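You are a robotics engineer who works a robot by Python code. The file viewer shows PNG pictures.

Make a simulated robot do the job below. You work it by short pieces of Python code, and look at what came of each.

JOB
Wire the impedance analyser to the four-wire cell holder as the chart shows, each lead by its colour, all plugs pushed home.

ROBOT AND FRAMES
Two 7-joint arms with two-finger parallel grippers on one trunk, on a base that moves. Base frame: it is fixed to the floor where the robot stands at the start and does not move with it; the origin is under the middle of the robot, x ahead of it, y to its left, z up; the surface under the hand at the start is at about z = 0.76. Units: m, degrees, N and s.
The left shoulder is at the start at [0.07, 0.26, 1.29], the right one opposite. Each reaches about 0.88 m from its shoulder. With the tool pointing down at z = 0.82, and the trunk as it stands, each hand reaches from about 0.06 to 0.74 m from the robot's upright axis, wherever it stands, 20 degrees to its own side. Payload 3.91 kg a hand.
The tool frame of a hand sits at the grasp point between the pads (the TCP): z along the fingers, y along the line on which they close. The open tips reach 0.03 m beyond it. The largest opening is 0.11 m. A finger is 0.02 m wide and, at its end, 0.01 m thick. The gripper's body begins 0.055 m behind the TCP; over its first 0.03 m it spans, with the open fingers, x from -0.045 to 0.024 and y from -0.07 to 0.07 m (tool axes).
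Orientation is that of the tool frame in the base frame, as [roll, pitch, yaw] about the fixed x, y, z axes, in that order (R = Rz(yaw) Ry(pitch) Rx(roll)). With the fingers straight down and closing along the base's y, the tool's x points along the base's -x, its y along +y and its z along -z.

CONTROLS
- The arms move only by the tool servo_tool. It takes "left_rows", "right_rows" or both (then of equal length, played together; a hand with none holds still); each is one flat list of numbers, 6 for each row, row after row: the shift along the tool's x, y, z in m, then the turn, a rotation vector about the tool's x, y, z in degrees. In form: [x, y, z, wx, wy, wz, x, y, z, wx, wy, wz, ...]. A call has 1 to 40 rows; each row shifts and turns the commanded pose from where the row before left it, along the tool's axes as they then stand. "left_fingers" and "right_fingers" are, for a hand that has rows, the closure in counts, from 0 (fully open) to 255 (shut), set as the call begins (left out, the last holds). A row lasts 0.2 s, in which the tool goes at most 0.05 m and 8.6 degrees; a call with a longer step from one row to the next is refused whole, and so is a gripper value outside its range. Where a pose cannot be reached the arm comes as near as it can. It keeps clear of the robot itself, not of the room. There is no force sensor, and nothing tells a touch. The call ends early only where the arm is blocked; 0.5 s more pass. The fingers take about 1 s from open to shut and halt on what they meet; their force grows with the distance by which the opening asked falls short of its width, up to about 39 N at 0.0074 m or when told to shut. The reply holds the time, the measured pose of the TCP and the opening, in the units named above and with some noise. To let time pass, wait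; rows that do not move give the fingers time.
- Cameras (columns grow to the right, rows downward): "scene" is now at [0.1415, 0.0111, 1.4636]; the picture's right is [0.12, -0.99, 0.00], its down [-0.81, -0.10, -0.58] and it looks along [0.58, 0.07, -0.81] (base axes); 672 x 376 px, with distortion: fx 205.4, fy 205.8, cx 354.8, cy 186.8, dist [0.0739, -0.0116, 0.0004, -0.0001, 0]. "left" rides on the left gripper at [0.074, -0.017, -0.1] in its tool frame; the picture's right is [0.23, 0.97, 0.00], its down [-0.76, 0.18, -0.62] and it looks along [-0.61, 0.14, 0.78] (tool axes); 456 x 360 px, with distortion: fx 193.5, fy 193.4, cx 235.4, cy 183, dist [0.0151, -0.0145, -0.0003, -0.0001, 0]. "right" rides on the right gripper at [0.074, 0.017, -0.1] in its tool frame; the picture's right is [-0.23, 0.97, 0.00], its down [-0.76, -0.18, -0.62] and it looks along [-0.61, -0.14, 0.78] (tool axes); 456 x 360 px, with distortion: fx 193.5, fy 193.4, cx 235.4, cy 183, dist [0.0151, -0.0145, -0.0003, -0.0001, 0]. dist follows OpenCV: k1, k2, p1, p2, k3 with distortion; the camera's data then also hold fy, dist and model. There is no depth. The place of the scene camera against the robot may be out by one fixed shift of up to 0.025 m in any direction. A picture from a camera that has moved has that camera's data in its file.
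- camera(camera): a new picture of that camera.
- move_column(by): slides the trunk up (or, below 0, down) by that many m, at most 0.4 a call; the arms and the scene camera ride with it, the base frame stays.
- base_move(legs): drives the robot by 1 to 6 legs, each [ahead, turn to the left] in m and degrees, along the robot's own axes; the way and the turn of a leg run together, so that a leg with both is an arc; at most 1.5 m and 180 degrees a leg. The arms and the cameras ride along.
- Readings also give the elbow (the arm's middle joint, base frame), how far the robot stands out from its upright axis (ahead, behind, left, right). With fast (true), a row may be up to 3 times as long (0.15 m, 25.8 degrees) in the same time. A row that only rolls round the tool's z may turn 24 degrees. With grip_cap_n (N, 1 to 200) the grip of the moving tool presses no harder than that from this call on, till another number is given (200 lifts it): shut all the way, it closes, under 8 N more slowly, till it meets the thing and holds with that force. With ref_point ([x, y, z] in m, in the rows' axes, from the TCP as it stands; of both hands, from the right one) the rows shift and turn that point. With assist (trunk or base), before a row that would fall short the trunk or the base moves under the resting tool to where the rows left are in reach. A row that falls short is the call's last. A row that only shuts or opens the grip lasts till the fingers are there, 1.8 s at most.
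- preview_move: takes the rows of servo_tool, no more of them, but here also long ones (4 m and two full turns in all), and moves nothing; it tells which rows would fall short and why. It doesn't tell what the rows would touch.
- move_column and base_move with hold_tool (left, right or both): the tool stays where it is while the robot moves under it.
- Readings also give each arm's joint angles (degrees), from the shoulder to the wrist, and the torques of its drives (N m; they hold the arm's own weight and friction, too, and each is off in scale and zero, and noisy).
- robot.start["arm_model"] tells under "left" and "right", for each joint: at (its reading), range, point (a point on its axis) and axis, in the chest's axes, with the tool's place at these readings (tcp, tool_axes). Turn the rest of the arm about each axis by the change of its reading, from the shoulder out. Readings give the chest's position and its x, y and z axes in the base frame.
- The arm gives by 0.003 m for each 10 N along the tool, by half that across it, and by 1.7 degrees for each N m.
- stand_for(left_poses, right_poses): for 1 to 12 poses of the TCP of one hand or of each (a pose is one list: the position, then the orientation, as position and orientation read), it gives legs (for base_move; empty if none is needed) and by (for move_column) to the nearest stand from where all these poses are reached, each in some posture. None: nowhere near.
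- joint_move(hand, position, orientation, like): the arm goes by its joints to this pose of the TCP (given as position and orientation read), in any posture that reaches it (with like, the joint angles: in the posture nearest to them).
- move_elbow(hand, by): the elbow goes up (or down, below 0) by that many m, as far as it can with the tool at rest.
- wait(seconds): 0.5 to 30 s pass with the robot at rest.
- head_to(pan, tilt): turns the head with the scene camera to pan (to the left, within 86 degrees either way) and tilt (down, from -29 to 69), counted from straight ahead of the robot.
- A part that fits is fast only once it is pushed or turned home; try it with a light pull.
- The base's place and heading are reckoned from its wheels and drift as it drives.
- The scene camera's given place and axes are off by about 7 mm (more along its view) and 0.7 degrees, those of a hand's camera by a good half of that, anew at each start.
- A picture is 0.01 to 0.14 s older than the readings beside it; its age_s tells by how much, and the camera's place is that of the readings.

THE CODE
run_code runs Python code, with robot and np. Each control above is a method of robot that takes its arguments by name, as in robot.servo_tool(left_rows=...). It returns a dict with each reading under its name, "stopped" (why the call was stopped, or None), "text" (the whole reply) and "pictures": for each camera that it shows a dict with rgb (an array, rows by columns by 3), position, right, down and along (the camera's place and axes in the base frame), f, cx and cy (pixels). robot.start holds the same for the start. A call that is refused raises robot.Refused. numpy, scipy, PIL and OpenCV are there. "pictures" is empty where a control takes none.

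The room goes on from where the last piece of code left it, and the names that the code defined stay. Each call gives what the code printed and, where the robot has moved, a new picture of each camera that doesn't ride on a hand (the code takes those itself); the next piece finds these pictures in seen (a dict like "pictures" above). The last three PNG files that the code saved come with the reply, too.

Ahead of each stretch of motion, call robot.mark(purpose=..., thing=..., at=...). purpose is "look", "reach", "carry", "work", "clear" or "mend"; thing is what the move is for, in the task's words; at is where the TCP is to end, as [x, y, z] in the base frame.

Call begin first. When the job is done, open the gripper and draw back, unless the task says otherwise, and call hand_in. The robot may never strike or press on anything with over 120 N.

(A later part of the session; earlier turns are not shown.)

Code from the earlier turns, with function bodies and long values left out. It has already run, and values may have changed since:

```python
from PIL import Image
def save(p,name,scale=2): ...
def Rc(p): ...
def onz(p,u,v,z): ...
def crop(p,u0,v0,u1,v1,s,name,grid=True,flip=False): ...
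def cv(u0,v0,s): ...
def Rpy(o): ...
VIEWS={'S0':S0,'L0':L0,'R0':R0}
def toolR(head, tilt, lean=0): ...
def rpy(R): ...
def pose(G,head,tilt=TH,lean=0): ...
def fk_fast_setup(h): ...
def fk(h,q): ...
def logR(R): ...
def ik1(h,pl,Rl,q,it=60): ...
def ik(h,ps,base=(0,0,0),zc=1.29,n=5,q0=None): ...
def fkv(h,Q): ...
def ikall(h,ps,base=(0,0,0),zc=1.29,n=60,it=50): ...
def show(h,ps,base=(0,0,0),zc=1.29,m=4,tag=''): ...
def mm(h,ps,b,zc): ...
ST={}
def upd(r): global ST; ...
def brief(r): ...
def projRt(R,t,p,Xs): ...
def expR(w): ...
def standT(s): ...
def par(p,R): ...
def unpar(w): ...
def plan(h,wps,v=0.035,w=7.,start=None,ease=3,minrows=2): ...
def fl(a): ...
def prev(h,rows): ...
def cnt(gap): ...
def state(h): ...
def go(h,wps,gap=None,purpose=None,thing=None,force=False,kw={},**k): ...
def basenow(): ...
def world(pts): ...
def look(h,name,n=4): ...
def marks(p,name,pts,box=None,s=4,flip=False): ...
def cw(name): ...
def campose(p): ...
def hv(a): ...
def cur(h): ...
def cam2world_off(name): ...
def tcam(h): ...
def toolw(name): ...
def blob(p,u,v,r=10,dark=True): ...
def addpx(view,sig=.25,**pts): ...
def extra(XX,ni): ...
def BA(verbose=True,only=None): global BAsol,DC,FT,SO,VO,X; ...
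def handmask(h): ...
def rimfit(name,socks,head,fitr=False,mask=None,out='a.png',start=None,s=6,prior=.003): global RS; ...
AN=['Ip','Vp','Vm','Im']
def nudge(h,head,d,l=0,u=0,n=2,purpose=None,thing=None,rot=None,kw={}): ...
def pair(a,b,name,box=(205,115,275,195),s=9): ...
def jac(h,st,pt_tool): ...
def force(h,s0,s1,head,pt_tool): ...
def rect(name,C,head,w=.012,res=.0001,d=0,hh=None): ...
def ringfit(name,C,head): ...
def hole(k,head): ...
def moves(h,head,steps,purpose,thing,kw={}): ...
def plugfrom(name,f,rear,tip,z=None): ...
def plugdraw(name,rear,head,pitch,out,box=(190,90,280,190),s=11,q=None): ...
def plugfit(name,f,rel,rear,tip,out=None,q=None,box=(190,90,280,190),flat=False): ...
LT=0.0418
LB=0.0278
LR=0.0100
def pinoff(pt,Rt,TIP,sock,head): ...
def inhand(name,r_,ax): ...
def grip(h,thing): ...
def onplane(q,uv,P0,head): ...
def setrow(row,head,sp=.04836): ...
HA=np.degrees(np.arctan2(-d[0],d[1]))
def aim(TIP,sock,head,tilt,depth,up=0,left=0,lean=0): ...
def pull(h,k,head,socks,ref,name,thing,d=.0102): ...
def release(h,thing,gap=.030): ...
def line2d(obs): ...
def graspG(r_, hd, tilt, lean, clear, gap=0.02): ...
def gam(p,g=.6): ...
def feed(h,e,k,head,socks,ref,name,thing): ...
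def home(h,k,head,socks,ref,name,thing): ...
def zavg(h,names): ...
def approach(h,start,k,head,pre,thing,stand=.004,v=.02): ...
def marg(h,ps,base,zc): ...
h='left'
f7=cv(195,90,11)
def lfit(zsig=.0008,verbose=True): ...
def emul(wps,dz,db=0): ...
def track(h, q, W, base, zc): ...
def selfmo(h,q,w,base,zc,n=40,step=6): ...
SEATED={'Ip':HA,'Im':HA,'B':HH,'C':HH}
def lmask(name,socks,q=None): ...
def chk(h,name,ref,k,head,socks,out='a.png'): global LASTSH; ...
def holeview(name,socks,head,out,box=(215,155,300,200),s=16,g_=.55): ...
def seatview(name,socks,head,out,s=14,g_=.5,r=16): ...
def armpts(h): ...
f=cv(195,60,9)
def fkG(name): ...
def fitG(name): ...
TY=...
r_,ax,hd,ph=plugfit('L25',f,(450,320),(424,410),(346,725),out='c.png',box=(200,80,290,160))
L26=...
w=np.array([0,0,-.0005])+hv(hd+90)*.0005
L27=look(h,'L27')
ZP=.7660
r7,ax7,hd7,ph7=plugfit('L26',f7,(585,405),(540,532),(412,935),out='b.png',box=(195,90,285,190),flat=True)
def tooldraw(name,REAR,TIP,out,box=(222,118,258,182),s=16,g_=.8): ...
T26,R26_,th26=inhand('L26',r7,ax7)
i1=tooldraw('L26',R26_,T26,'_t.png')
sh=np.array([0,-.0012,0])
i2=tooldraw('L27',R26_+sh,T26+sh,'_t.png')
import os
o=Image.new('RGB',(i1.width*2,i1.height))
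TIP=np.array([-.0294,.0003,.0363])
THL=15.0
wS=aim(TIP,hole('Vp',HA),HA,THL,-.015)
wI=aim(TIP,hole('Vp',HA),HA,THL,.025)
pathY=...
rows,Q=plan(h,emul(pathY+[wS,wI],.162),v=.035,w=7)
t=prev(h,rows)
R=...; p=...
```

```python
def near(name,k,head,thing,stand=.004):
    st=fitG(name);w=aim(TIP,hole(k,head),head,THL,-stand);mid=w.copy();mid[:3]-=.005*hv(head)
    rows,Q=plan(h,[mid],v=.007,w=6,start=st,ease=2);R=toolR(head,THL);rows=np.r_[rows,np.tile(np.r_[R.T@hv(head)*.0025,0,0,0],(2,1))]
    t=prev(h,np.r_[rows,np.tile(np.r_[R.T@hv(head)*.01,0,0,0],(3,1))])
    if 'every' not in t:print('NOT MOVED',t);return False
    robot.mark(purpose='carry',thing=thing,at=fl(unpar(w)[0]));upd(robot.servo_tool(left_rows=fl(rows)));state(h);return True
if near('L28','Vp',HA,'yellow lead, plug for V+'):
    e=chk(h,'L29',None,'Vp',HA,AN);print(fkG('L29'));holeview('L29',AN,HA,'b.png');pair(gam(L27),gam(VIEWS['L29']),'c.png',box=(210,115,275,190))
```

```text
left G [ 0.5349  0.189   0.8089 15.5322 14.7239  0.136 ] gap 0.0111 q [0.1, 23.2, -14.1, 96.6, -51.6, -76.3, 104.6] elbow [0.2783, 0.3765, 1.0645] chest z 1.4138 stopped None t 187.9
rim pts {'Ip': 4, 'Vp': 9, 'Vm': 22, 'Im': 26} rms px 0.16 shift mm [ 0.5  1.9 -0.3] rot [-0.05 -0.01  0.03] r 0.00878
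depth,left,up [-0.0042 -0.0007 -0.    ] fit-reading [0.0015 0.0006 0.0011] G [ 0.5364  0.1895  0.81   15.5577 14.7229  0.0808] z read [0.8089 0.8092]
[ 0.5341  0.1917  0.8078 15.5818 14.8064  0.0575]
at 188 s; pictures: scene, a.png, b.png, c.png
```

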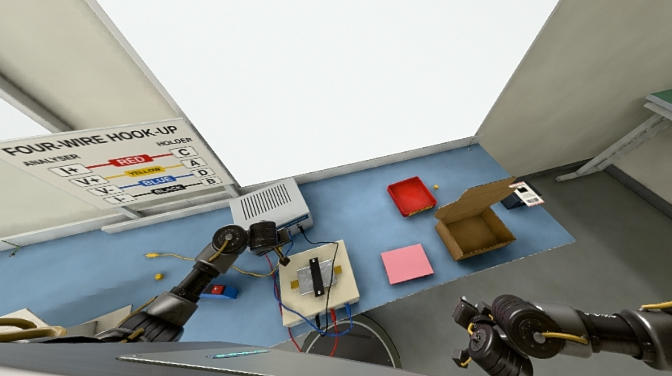

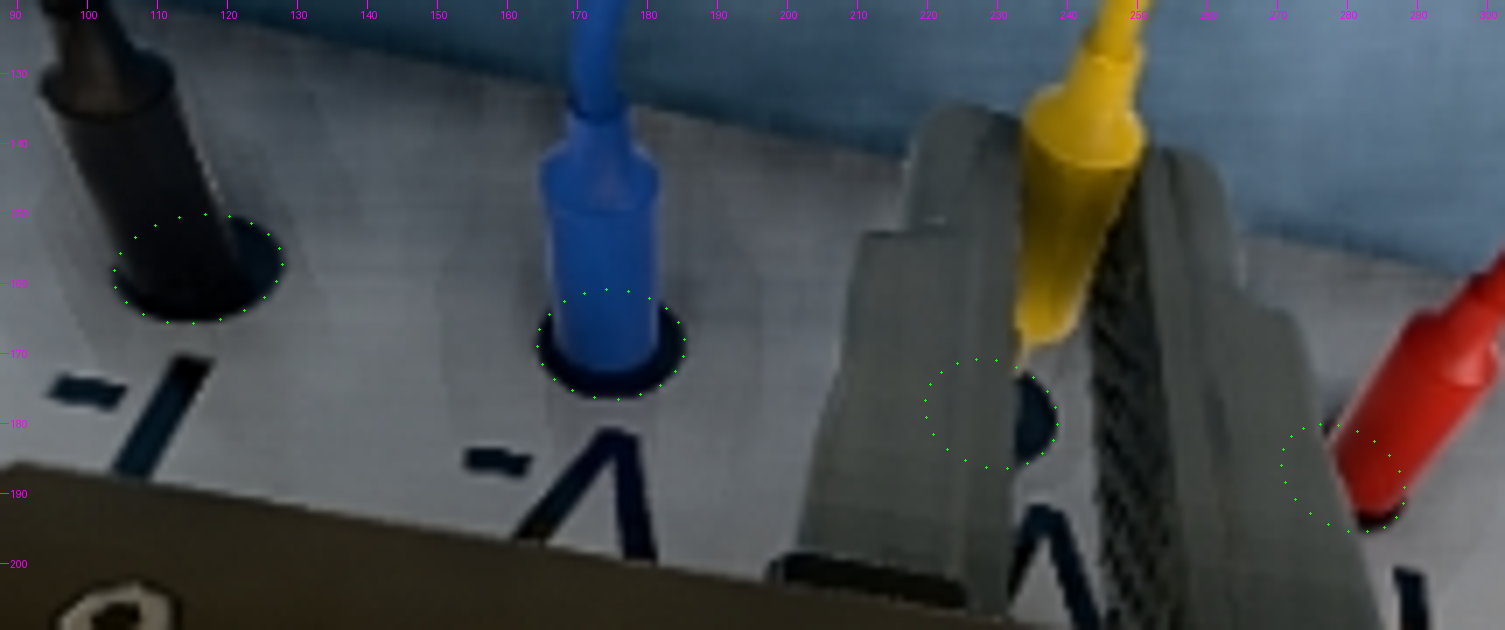

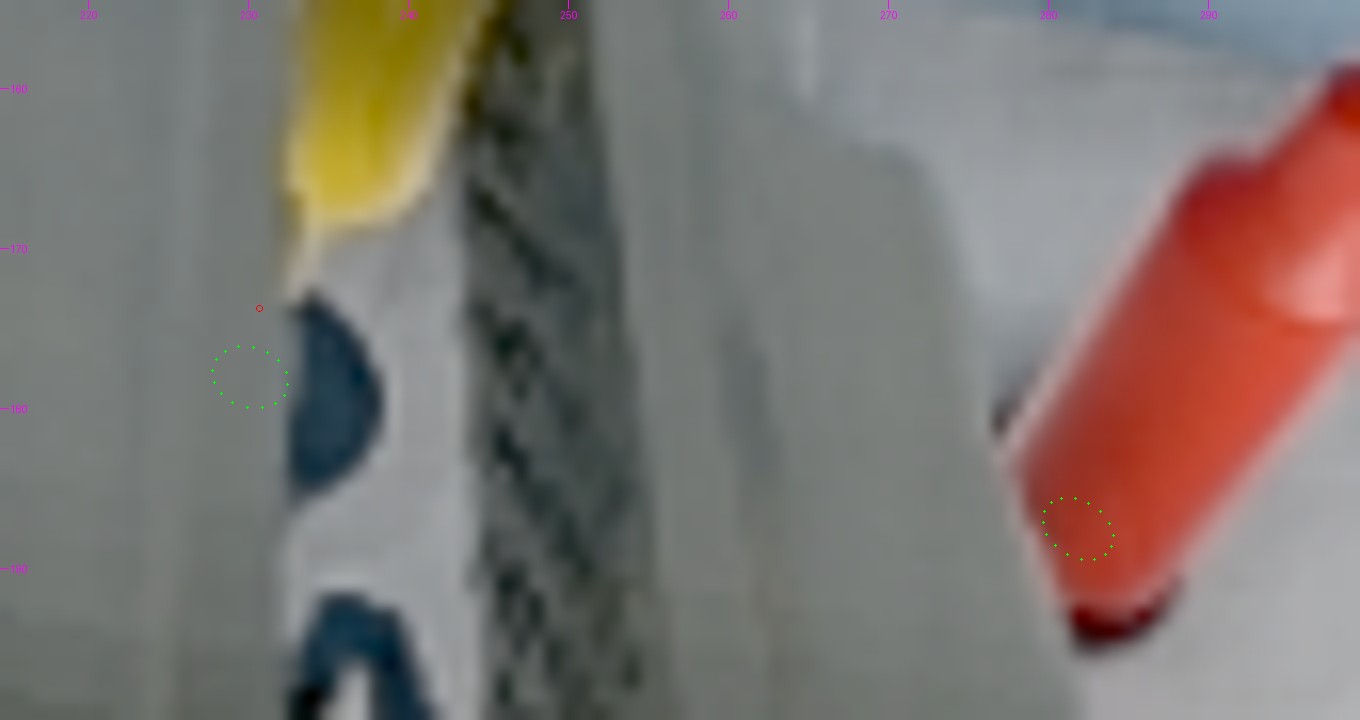

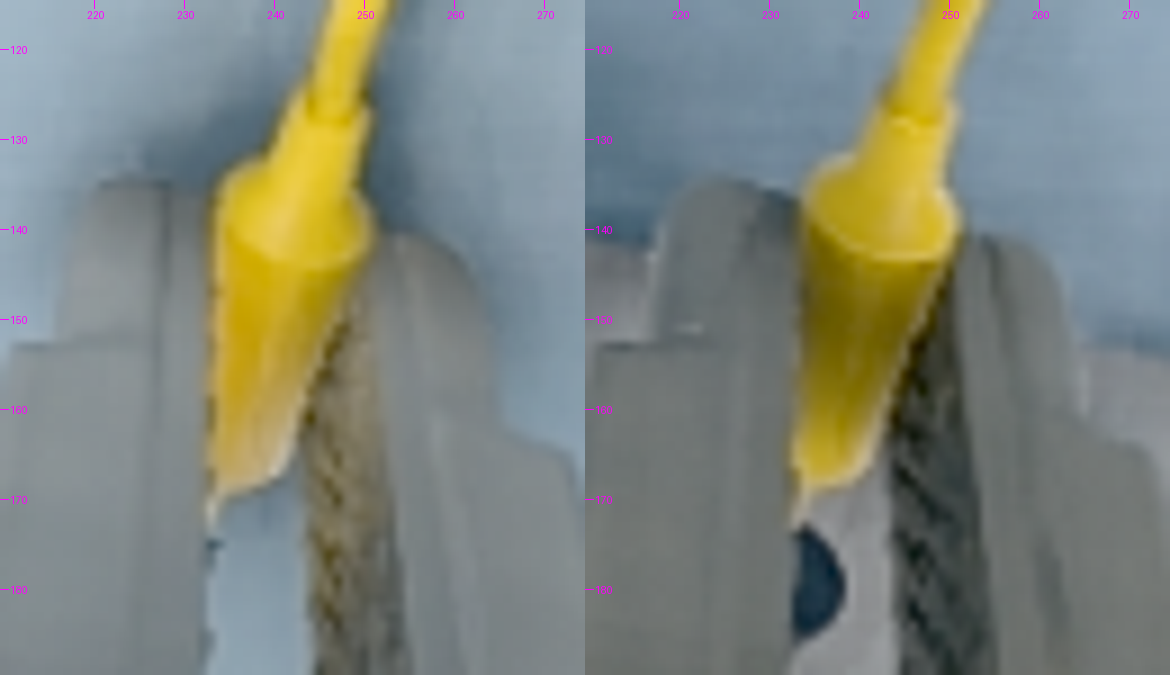

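```python
TV='yellow lead, plug in V+'
moves(h,HA,[(.001,.0006,.0002),(.0012,.0003,.0002),(.002,0,0),(.003,0,0),(.003,0,0)],'work',TV)
e=chk(h,'L30','L29','Vp',HA,AN);print(fkG('L30'))
```

```text
left G [ 0.5435  0.1949  0.8087 15.2871 14.4943 -0.011 ] gap 0.0111 q [0.9, 23.1, -12.7, 95.2, -52.6, -75.4, 103.7] elbow [0.2871, 0.3761, 1.0624] chest z 1.4137 stopped None t 189.2
torques [18.14, 7.94, 6.55, 4.3, 0.53, -0.58, 0.05]
rim pts {'Ip': 11, 'Vp': 5, 'Vm': 26, 'Im': 29} rms px 0.13 shift mm [ 0.  -2.2 -0.2] rot [-0.05 -0.02  0.02] r 0.0088
depth,left,up [ 0.005   0.0003 -0.0006] fit-reading [ 0.0015 -0.0017  0.0009] G [ 0.545   0.1931  0.8095 15.3091 14.495  -0.0675] z read [0.8087 0.808 ]
hand pushes with (fwd,left,up) N [2.7 2.9 1.6] resid [ 2.28 -0.52  0.35 -0.33 -0.15 -0.04 -0.03]
[ 0.5432  0.1953  0.8078 15.3841 14.559  -0.1377]
at 189 s; pictures: scene, a.png
```

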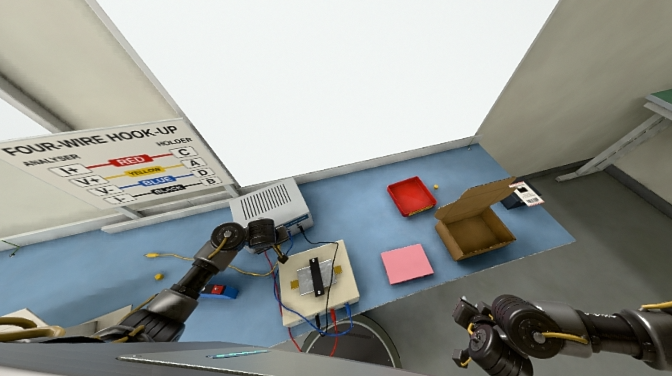

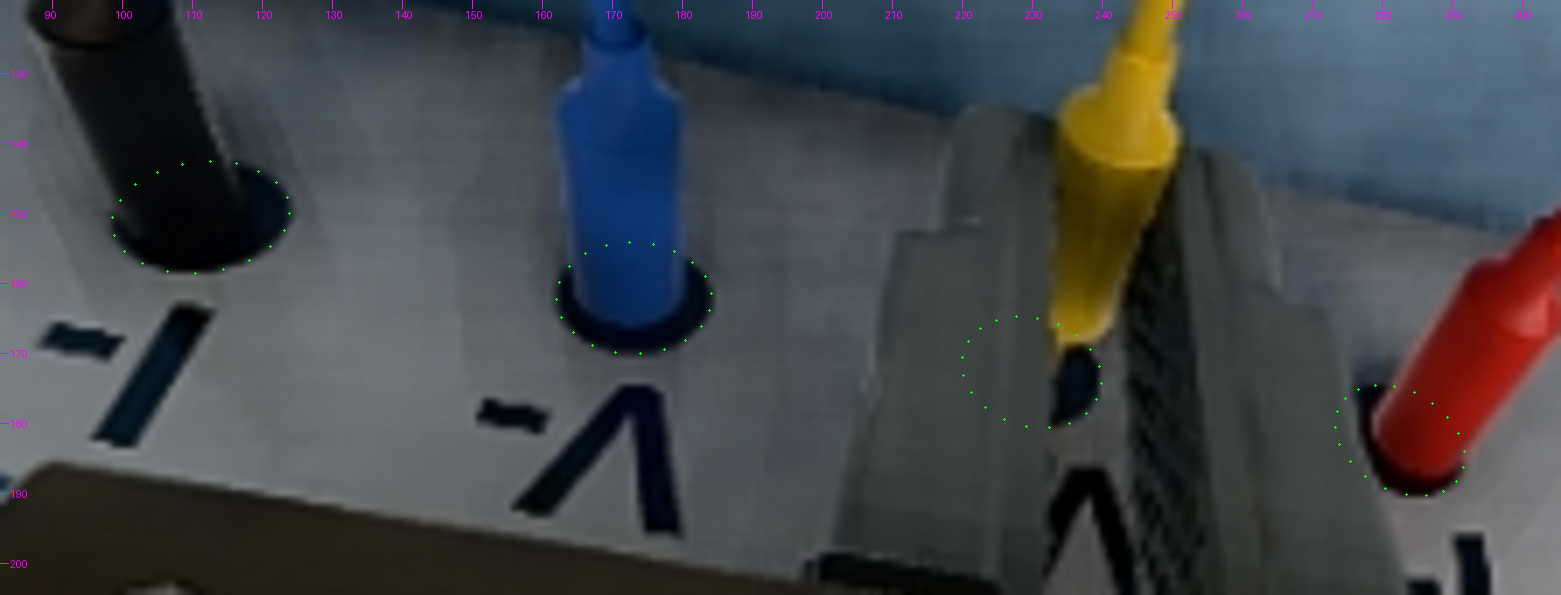

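```python
moves(h,HA,[(.004,0,0)]*3+[(.0035,0,0),(.0025,0,0)],'work',TV)
e=chk(h,'L31','L29','Vp',HA,AN);print(fkG('L31'));seatview('L31',['Vm','Vp','Ip'],HA,'b.png');pair(gam(VIEWS['L29']),gam(VIEWS['L31']),'c.png',box=(210,115,275,190))
```

```text
left G [ 0.5561  0.198   0.8082 15.4751 14.1691 -0.1308] gap 0.0111 q [2.5, 22.8, -11.5, 92.7, -53.6, -74.6, 102.7] elbow [0.2956, 0.371, 1.0633] chest z 1.4157 stopped None t 190.5
torques [23.38, 10.82, 9.62, 4.54, 1.46, -0.87, -0.06]
rim pts {'Ip': 21, 'Vp': 0, 'Vm': 27, 'Im': 30} rms px 0.12 shift mm [-1.4 -0.4  0.5] rot [ 0.09  0.02 -0.08] r 0.00881
depth,left,up [ 0.0167  0.0001 -0.0007] fit-reading [ 0.0002 -0.002   0.0013] G [ 0.5563  0.196   0.8096 15.3921 14.1772 -0.0387] z read [0.8082 0.808 ]
hand pushes with (fwd,left,up) N [11.2  2.4  0.8] resid [ 3.5  -0.48  0.98 -0.57 -0.28 -0.05 -0.13]
[ 0.5546  0.1972  0.8097 15.3776 14.1993 -0.1146]
at 191 s; pictures: scene, a.png, b.png, c.png
```

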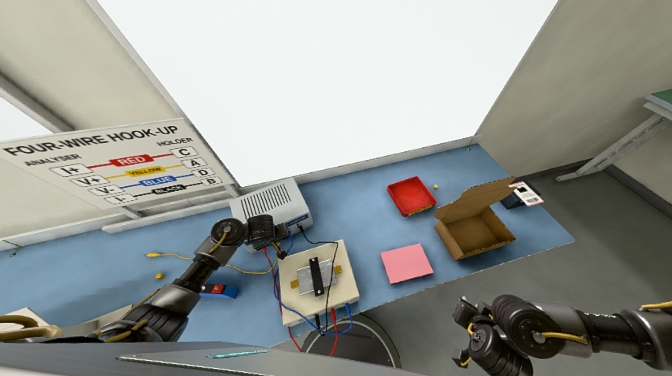

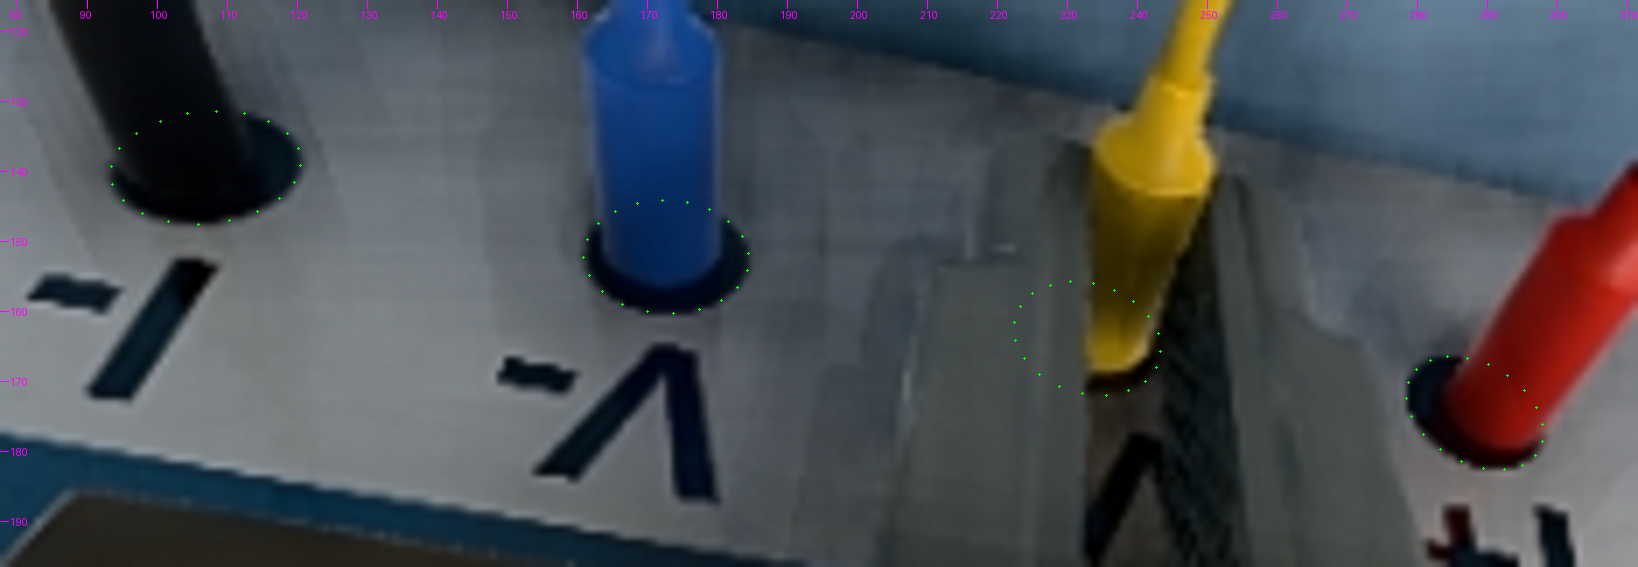

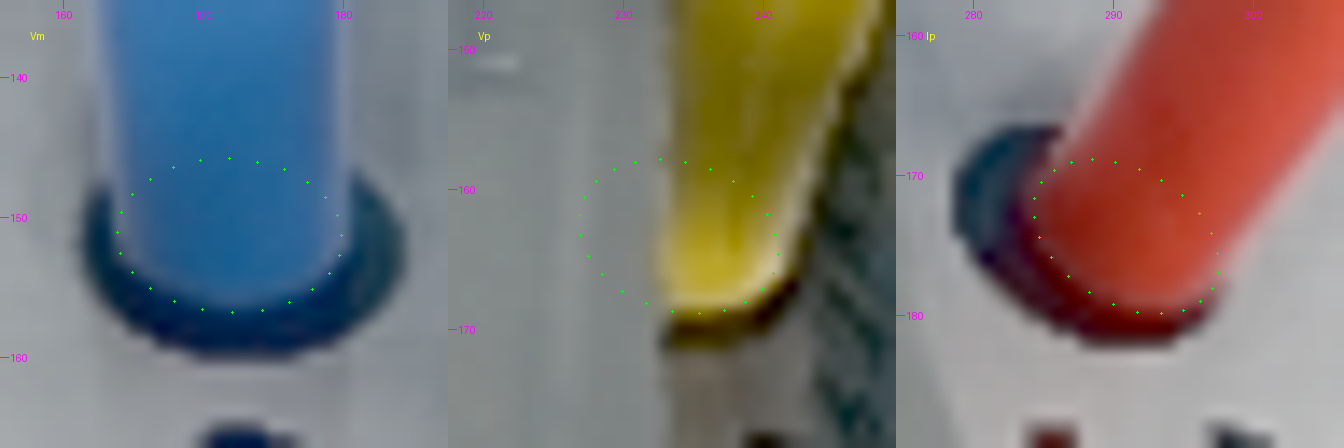

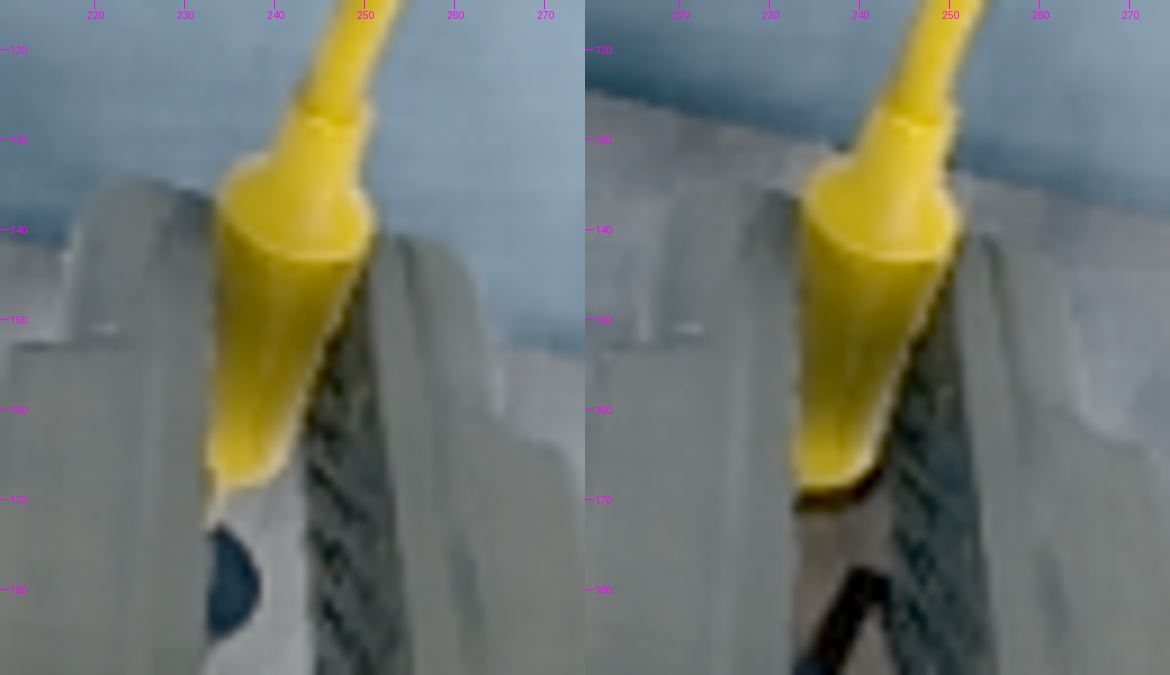

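```python
e=pull(h,'Vp',HA,AN,'L29','L32',TV,d=.0102);seatview('L32',['Vm','Vp','Ip'],HA,'b.png')
S21=look('scene','S21');crop(S21,120,240,220,295,12,'c.png')
```

```text
left G [ 0.5554  0.1971  0.808  15.6523 14.7372  0.066 ] gap 0.0111 q [2.0, 23.3, -12.7, 93.7, -51.8, -74.9, 102.9] elbow [0.2937, 0.3731, 1.0661] chest z 1.4154 stopped None t 191.3
torques [13.49, 5.66, 4.18, 3.92, -0.12, 0.12, 0.05]
rim pts {'Ip': 20, 'Vp': 0, 'Vm': 25, 'Im': 26} rms px 0.12 shift mm [0.7 0.8 0.1] rot [-0.01 -0.01  0.  ] r 0.00879
depth,left,up [ 0.0166  0.0001 -0.0005] fit-reading [ 0.0008 -0.0012  0.0015] G [ 0.5562  0.1958  0.8095 15.6568 14.7438  0.0501] z read [0.808  0.8078]
hand pushes with (fwd,left,up) N [-2.5  1.3 -0.7] resid [ 0.52  0.07  0.28 -0.08 -0.06  0.01  0.01]
at 191 s; pictures: scene, a.png, b.png, c.png
```

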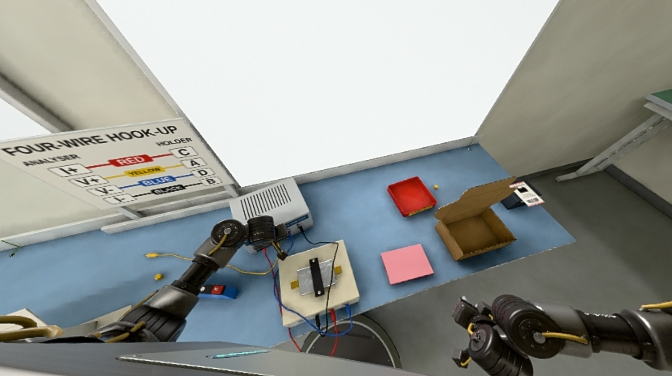

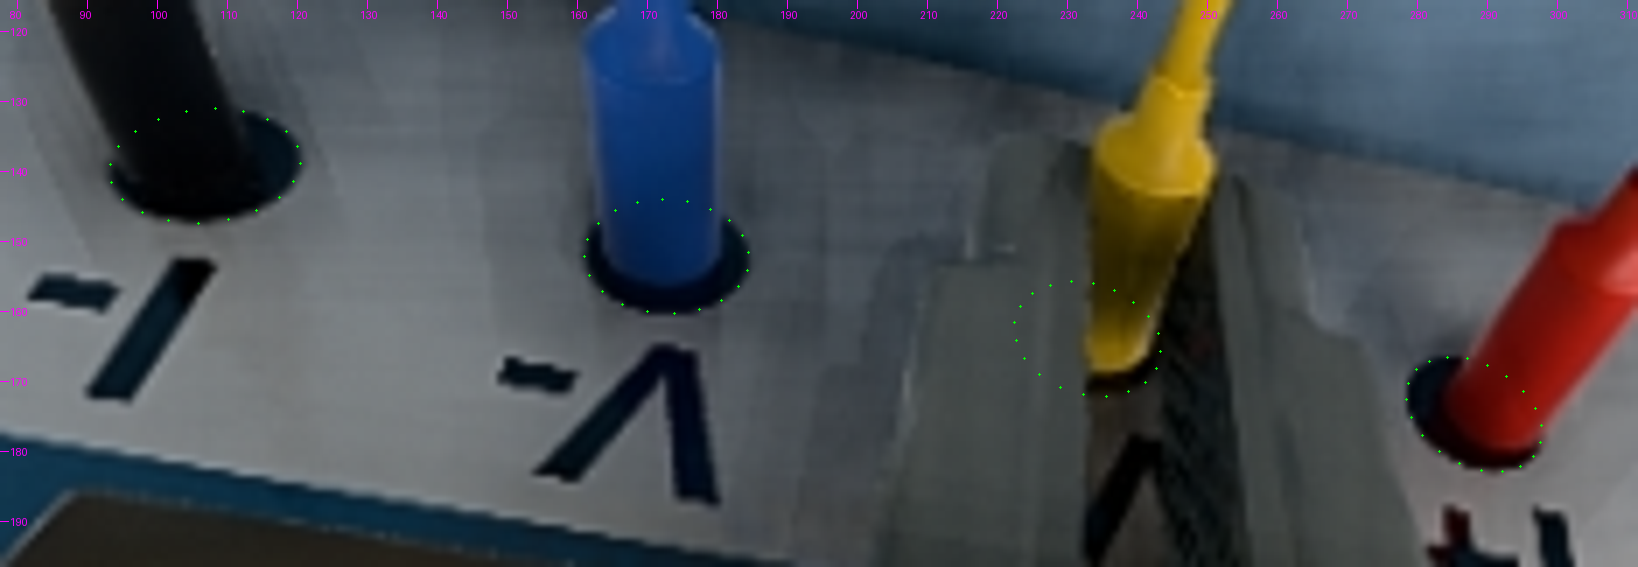

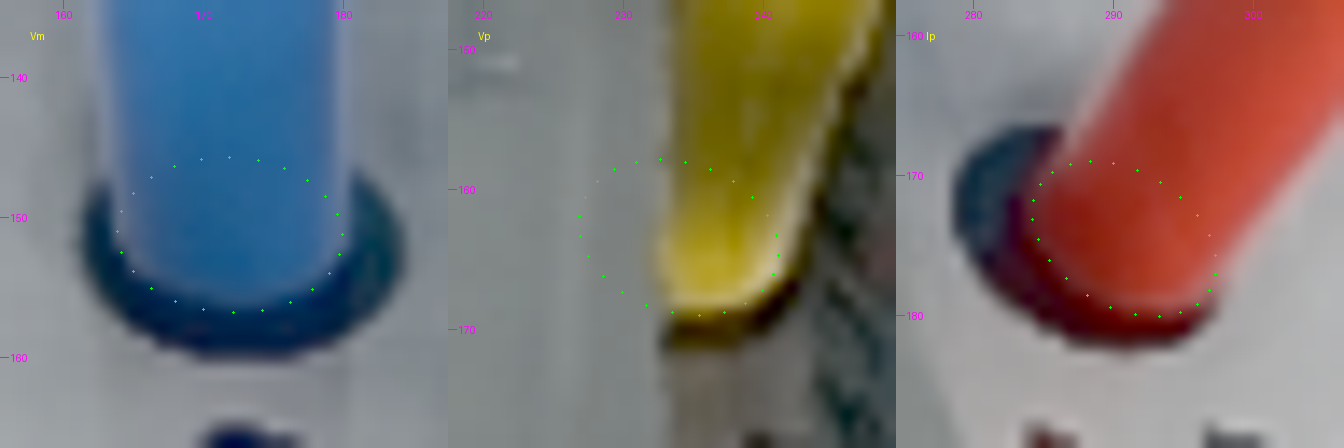

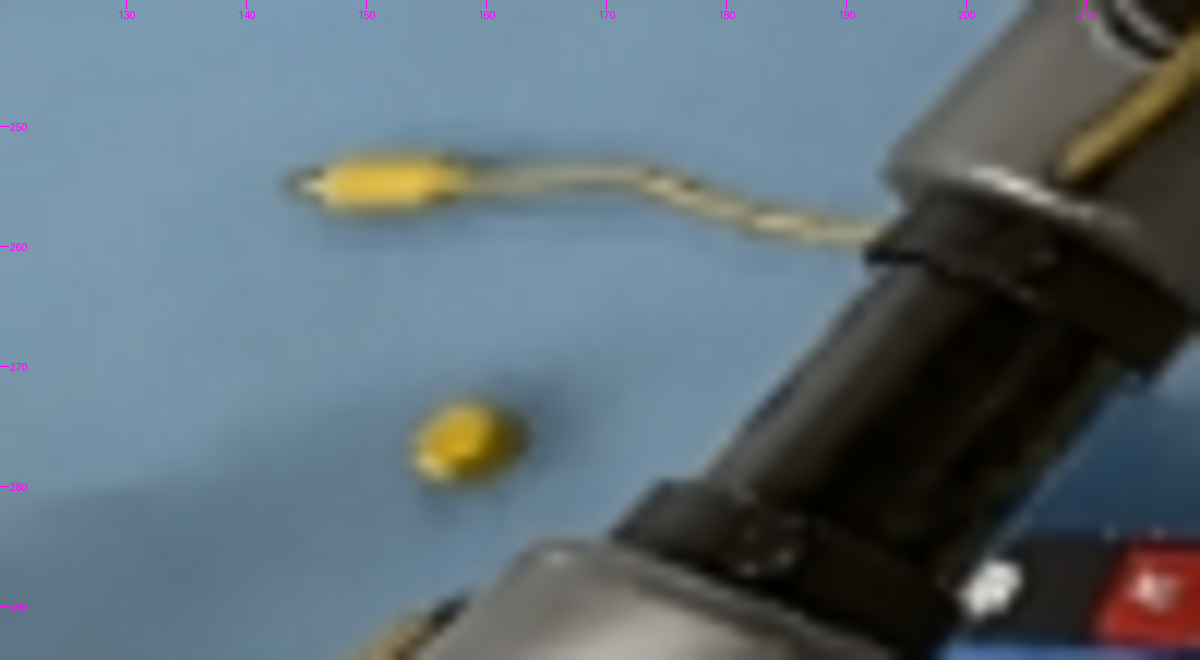

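```python
q=cw('S21');k_=cv(120,240,12)
capS=onz(q,*k_(468,442),.768);off=np.array([.541,.6085,.768])-capS;print(capS,off)
rr=onz(q,*k_(440,183),.767)+off;tt=onz(q,*k_(300,184),.767)+off;hdf=np.degrees(np.arctan2(*(tt-rr)[[1,0]]));print(rr,tt,np.linalg.norm(tt-rr),hdf)
Gf=rr+.01*hv(hdf)
pathF=[[.546,.193,.865,15.6,15,0],[.542,.245,.925,25,15,0],[.60,.46,.915,56,15,0],[Gf[0]-.002,Gf[1]-.008,.825,hdf,14,0]]
rows,Q=plan(h,pathF+[[Gf[0],Gf[1],.769,hdf,14,0]],v=.04,w=7.5);t=prev(h,rows);print(len(rows),t)
b,zc=basenow();print(marg(h,pose([Gf[0],Gf[1],.769],hdf,14),b,zc))
if 'every' in t:
    release(h,TV,gap=.026);SEATED['Vp']=HA;TF='yellow lead, far plug'
    go(h,pathF,purpose='reach',thing=TF,v=.04,w=7.5)
    L33=look(h,'L33');save(gam(L33,.8),'a.png',2);crop(L33,195,60,295,190,9,'b.png');print(fkG('L33'),zavg(h,['L33']))
    S22=look('scene','S22');crop(gam(S22,.8),100,150,400,376,4,'c.png')
```

```text
[0.5349 0.6052 0.768 ] [0.0061 0.0033 0.    ]
[0.6278 0.6407 0.767 ] [0.6379 0.6802 0.767 ] 0.04069685937910083 75.56026844507406
18 every row is in reach
None
left G [ 0.5521  0.1971  0.811  15.6307 14.9135 -0.0055] gap 0.0259 q [1.8, 23.3, -12.7, 94.2, -51.8, -75.2, 103.0] elbow [0.2907, 0.3742, 1.0663] chest z 1.4149 stopped None t 191.9
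17 rows
left G [ 0.6318  0.6419  0.8238 75.367  14.0568  0.4784] gap 0.0259 q [12.0, 37.9, 36.4, 42.0, -24.6, -65.1, 73.5] elbow [0.3652, 0.455, 1.1401] chest z 1.4148 stopped None t 196.4
[ 0.6298  0.641   0.8245 75.3498 14.0323  0.4284] [0.8238 0.824 ]
at 196 s; pictures: scene, a.png, b.png, c.png
```

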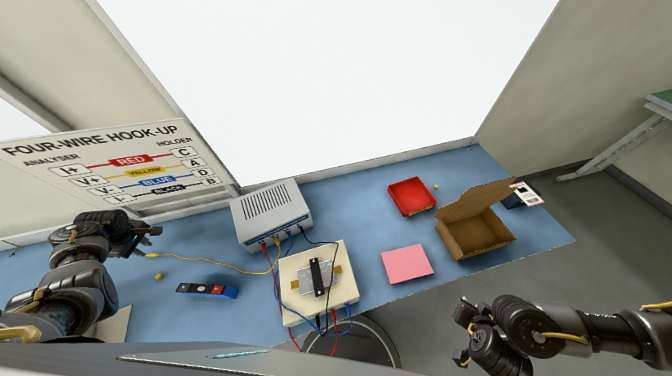

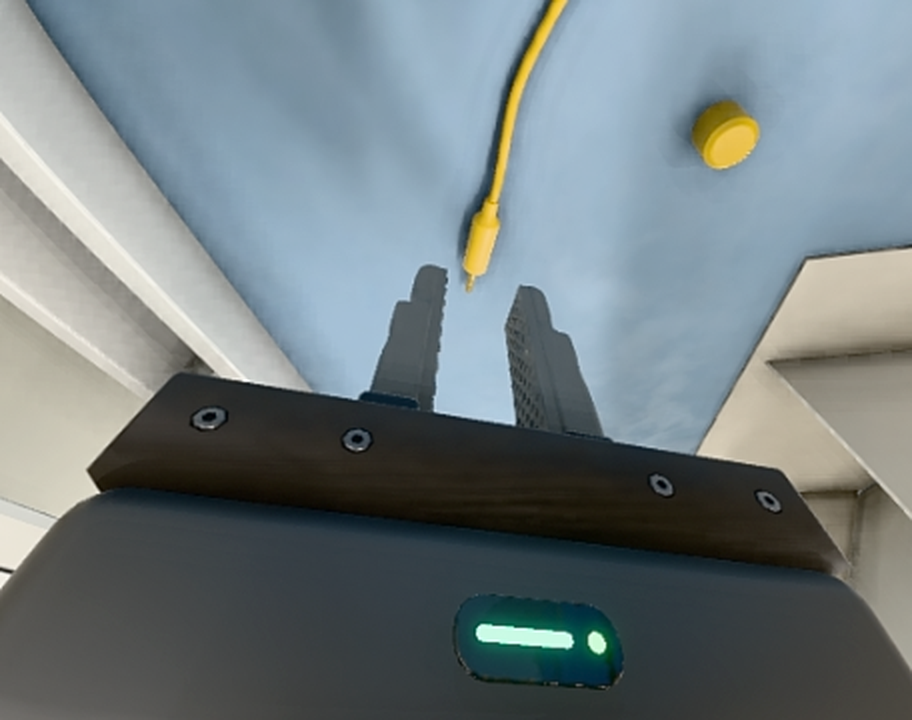

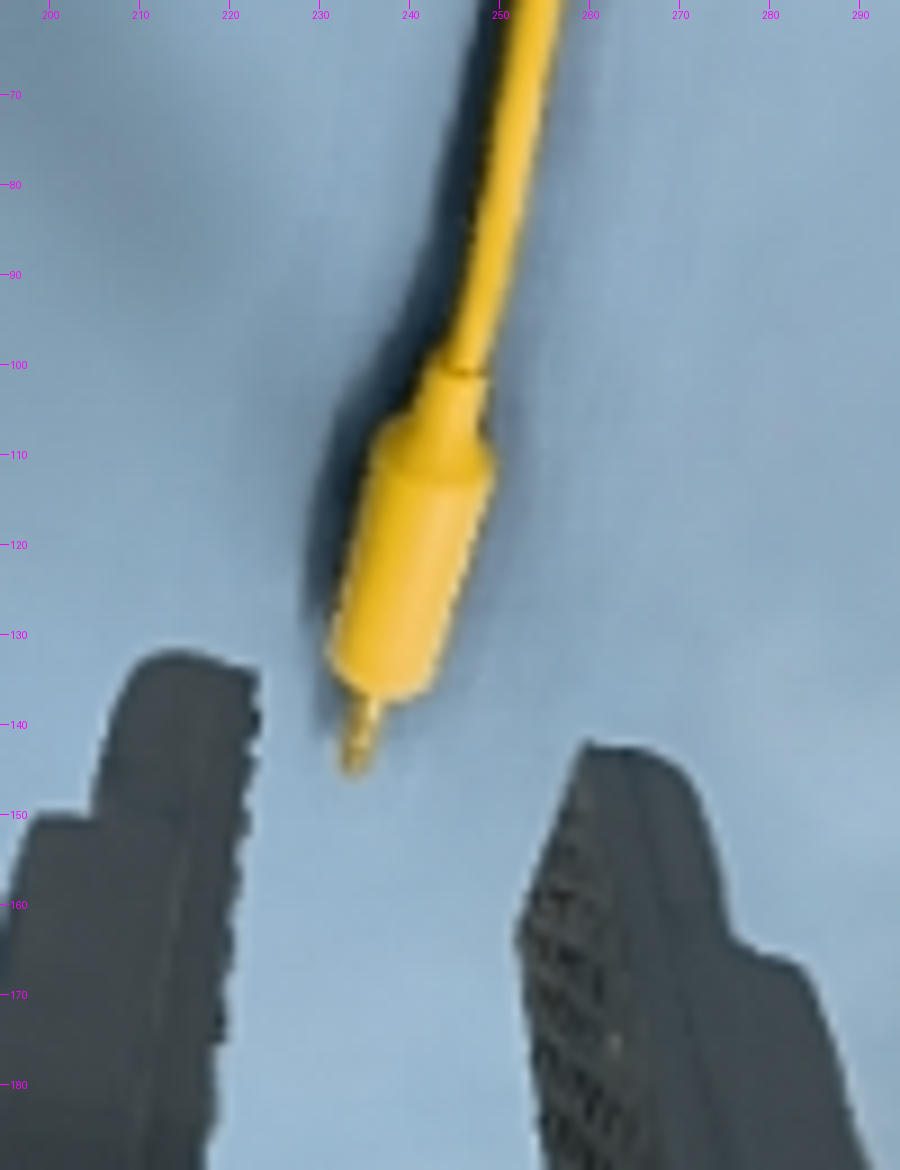

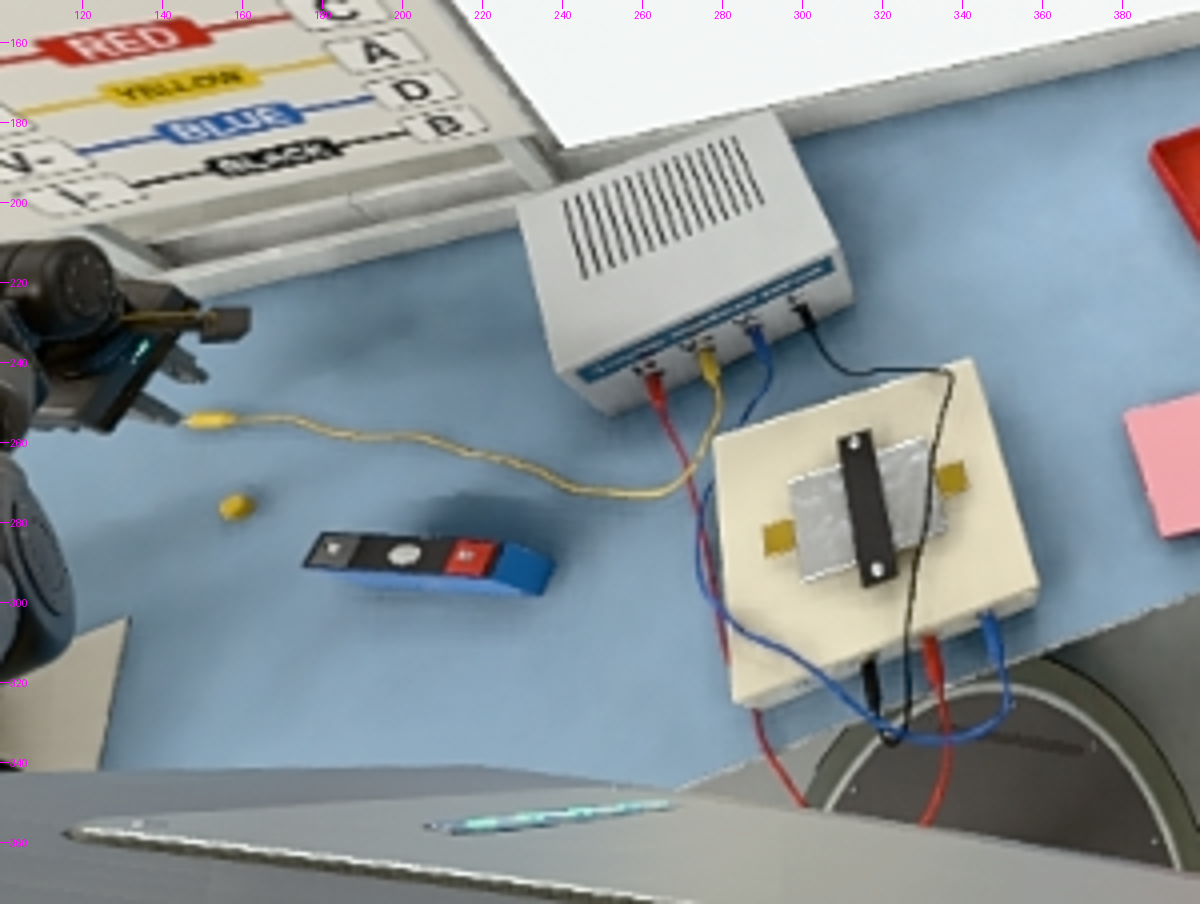

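```python
ZP=.7660;ZTAB=ZP-.006
r_,ax,hd,ph=plugfit('L33',f,(460,361),(434,449),(356,758),out='c.png',box=(200,80,290,160))
Gy=r_+.010*hv(hd);Gy[2]=.7690;print(Gy)
if abs(ph)<3:
    p,R=cur(h);robot.mark(purpose='reach',thing=TF,at=fl(unpar([*Gy,hd,14,0])[0]))
    upd(robot.move_column(by=-.04));state(h);L34=look(h,'L34');print(fkG('L34'),zavg(h,['L34']))
    st=(par(*cur(h))+fkG('L34')+par(np.array(ST['left_position']),Rpy(ST['left_orientation'])))/3
    go(h,[[*Gy,hd,14,0]],purpose='reach',thing=TF,v=.01,start=st,ease=2)
    L35=look(h,'L35');crop(gam(L35,.8),195,90,285,190,11,'a.png');print(fkG('L35'),zavg(h,['L35']))
```

```text
rear [0.6299 0.6429 0.766 ] heading 76.3 pitch 0.8 res [-0.1 -0.1  0.2  0.2 -0.  -0. ]
[0.6323 0.6527 0.769 ]
left G [ 0.6312  0.6421  0.7837 75.2824 14.0274  0.564 ] gap 0.0259 q [12.1, 38.1, 35.9, 41.6, -25.0, -64.7, 74.1] elbow [0.3678, 0.4574, 1.0991] chest z 1.3744 stopped None t 197.6
[ 0.6322  0.6412  0.7834 75.2725 14.0292  0.4061] [0.7837 0.7842]
3 rows
left G [ 0.6311  0.6545  0.7714 76.3068 13.9947  0.0211] gap 0.0259 q [15.2, 40.0, 33.7, 32.6, -21.4, -58.9, 71.1] elbow [0.3808, 0.4596, 1.114] chest z 1.3743 stopped None t 198.8
[ 0.6324  0.6534  0.7698 76.32   13.9931 -0.0974] [0.7714 0.7711]
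at 199 s; pictures: scene, c.png, a.png
```

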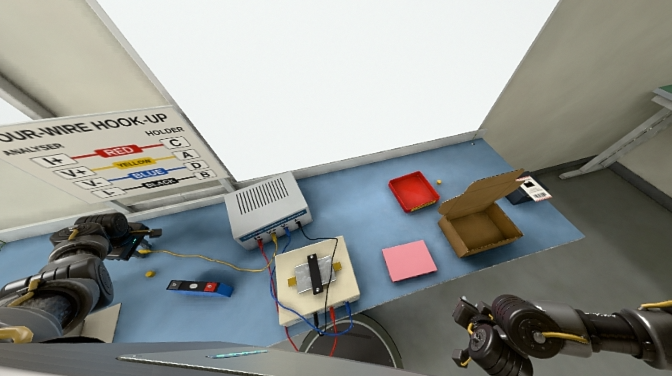

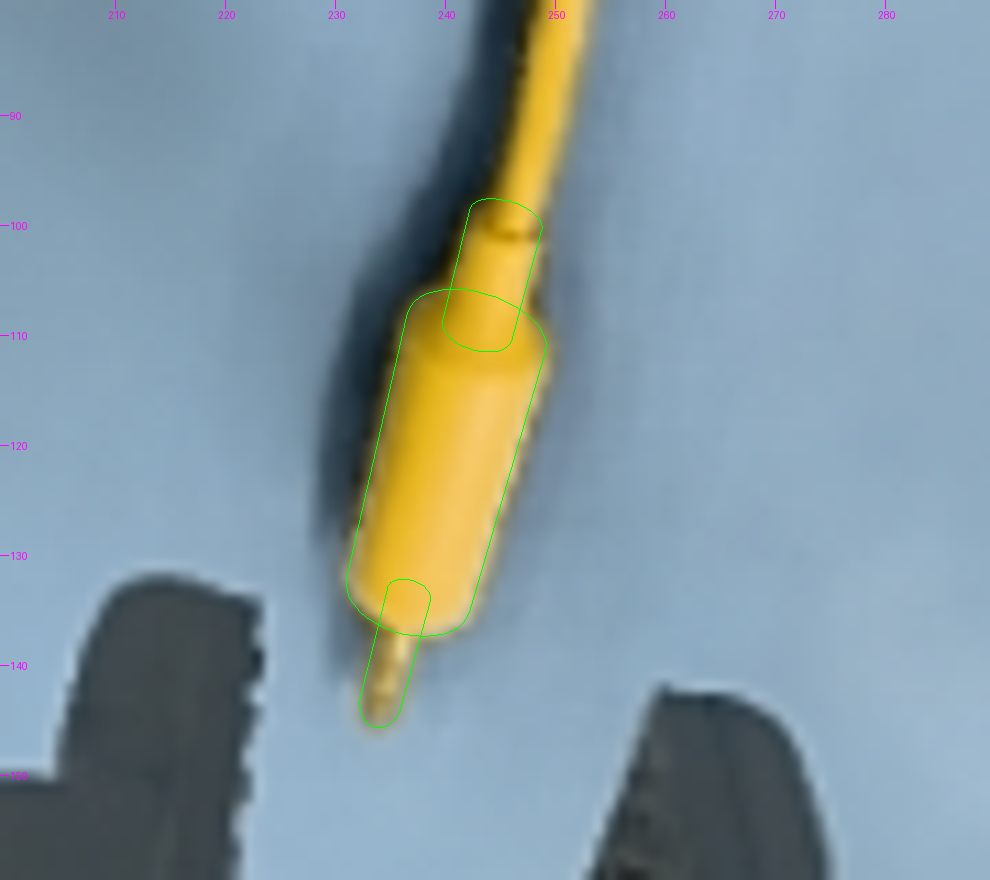

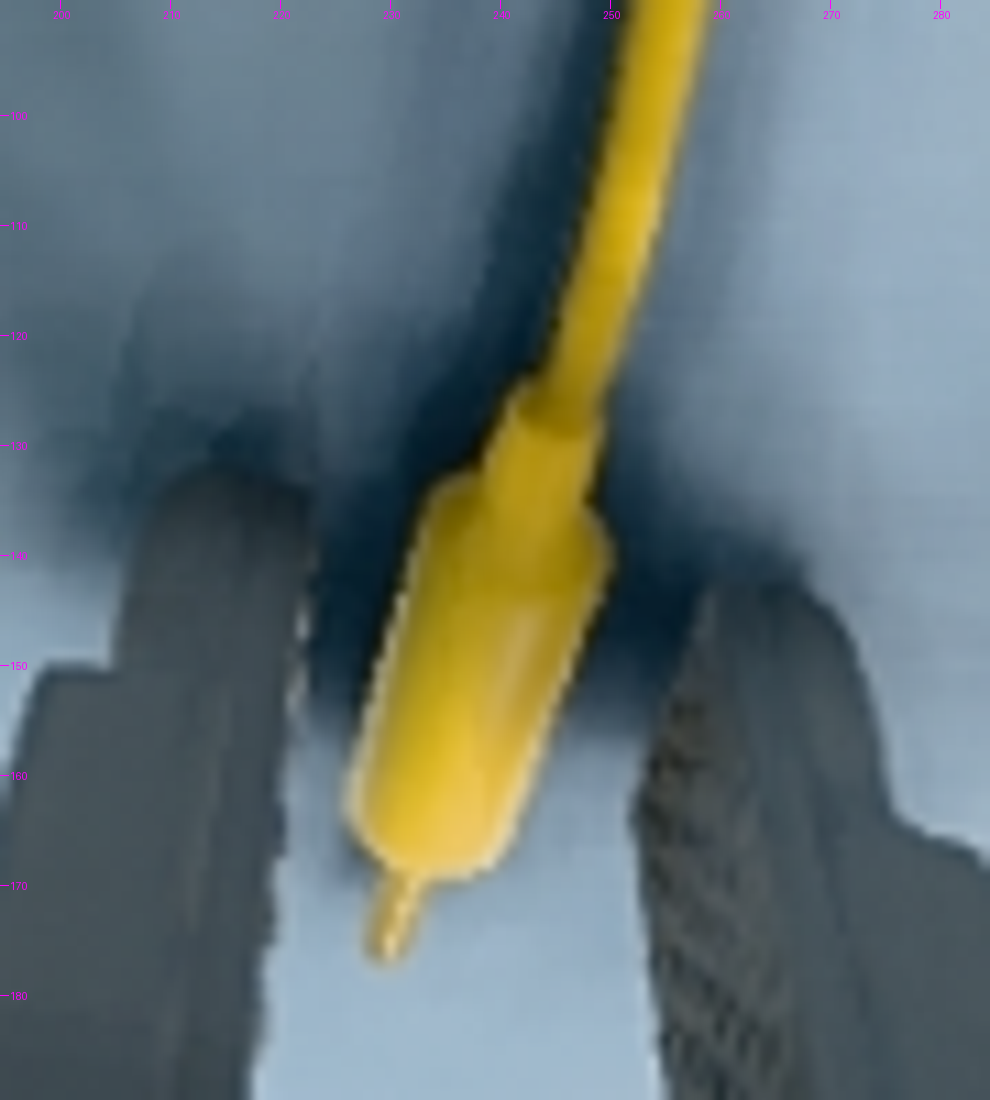

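```python
p,R=cur(h);w=np.array([0,0,-.0009])
robot.mark(purpose='reach',thing=TF,at=fl(p+w))
upd(robot.servo_tool(left_rows=fl([np.r_[R.T@w,0,0,0],np.zeros(6)]),left_fingers=255));state(h)
L36=look(h,'L36');print(fkG('L36'),zavg(h,['L36']));force(h,L35['st'],ST,hd,[0,0,.028])
ZP=.7660+(.7714-.7703);ZTAB=ZP-.006
r7,ax7,hd7,ph7=plugfit('L35',f7,(555,410),(515,538),(386,945),flat=True);T35,R35_,th35=inhand('L35',r7,ax7)
i1=tooldraw('L35',R35_,T35,'_t.png');sh=np.array([0,.0003-T35[1],0]);i2=tooldraw('L36',R35_+sh,T35+sh,'_t.png')
os.remove('_t.png');o=Image.new('RGB',(i1.width*2,i1.height));o.paste(i1,(0,0));o.paste(i2,(i1.width,0));o.save('a.png')
```

```text
left G [ 0.6315  0.6537  0.7677 76.3632 14.1218  0.0272] gap 0.0111 q [15.3, 39.9, 33.5, 32.3, -21.0, -58.6, 71.0] elbow [0.3839, 0.4576, 1.1156] chest z 1.3743 stopped None t 199.8
[ 0.6321  0.6527  0.768  76.445  14.0532 -0.1167] [0.7677 0.7684]
hand pushes with (fwd,left,up) N [-0.4  0.3 -2.2] resid [ 0.52  0.17 -1.   -0.06  0.01 -0.01 -0.01]
rear [0.6291 0.6451 0.7671] heading 76.1 pitch 0.0 res [-0.1  0.4 -0.   0.1  0.2 -0.9]
TIP [-0.0302 -0.0004  0.0359] REAR [ 0.0104 -0.0003  0.0258] level tilt 14.0
at 200 s; pictures: scene, a.png
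```

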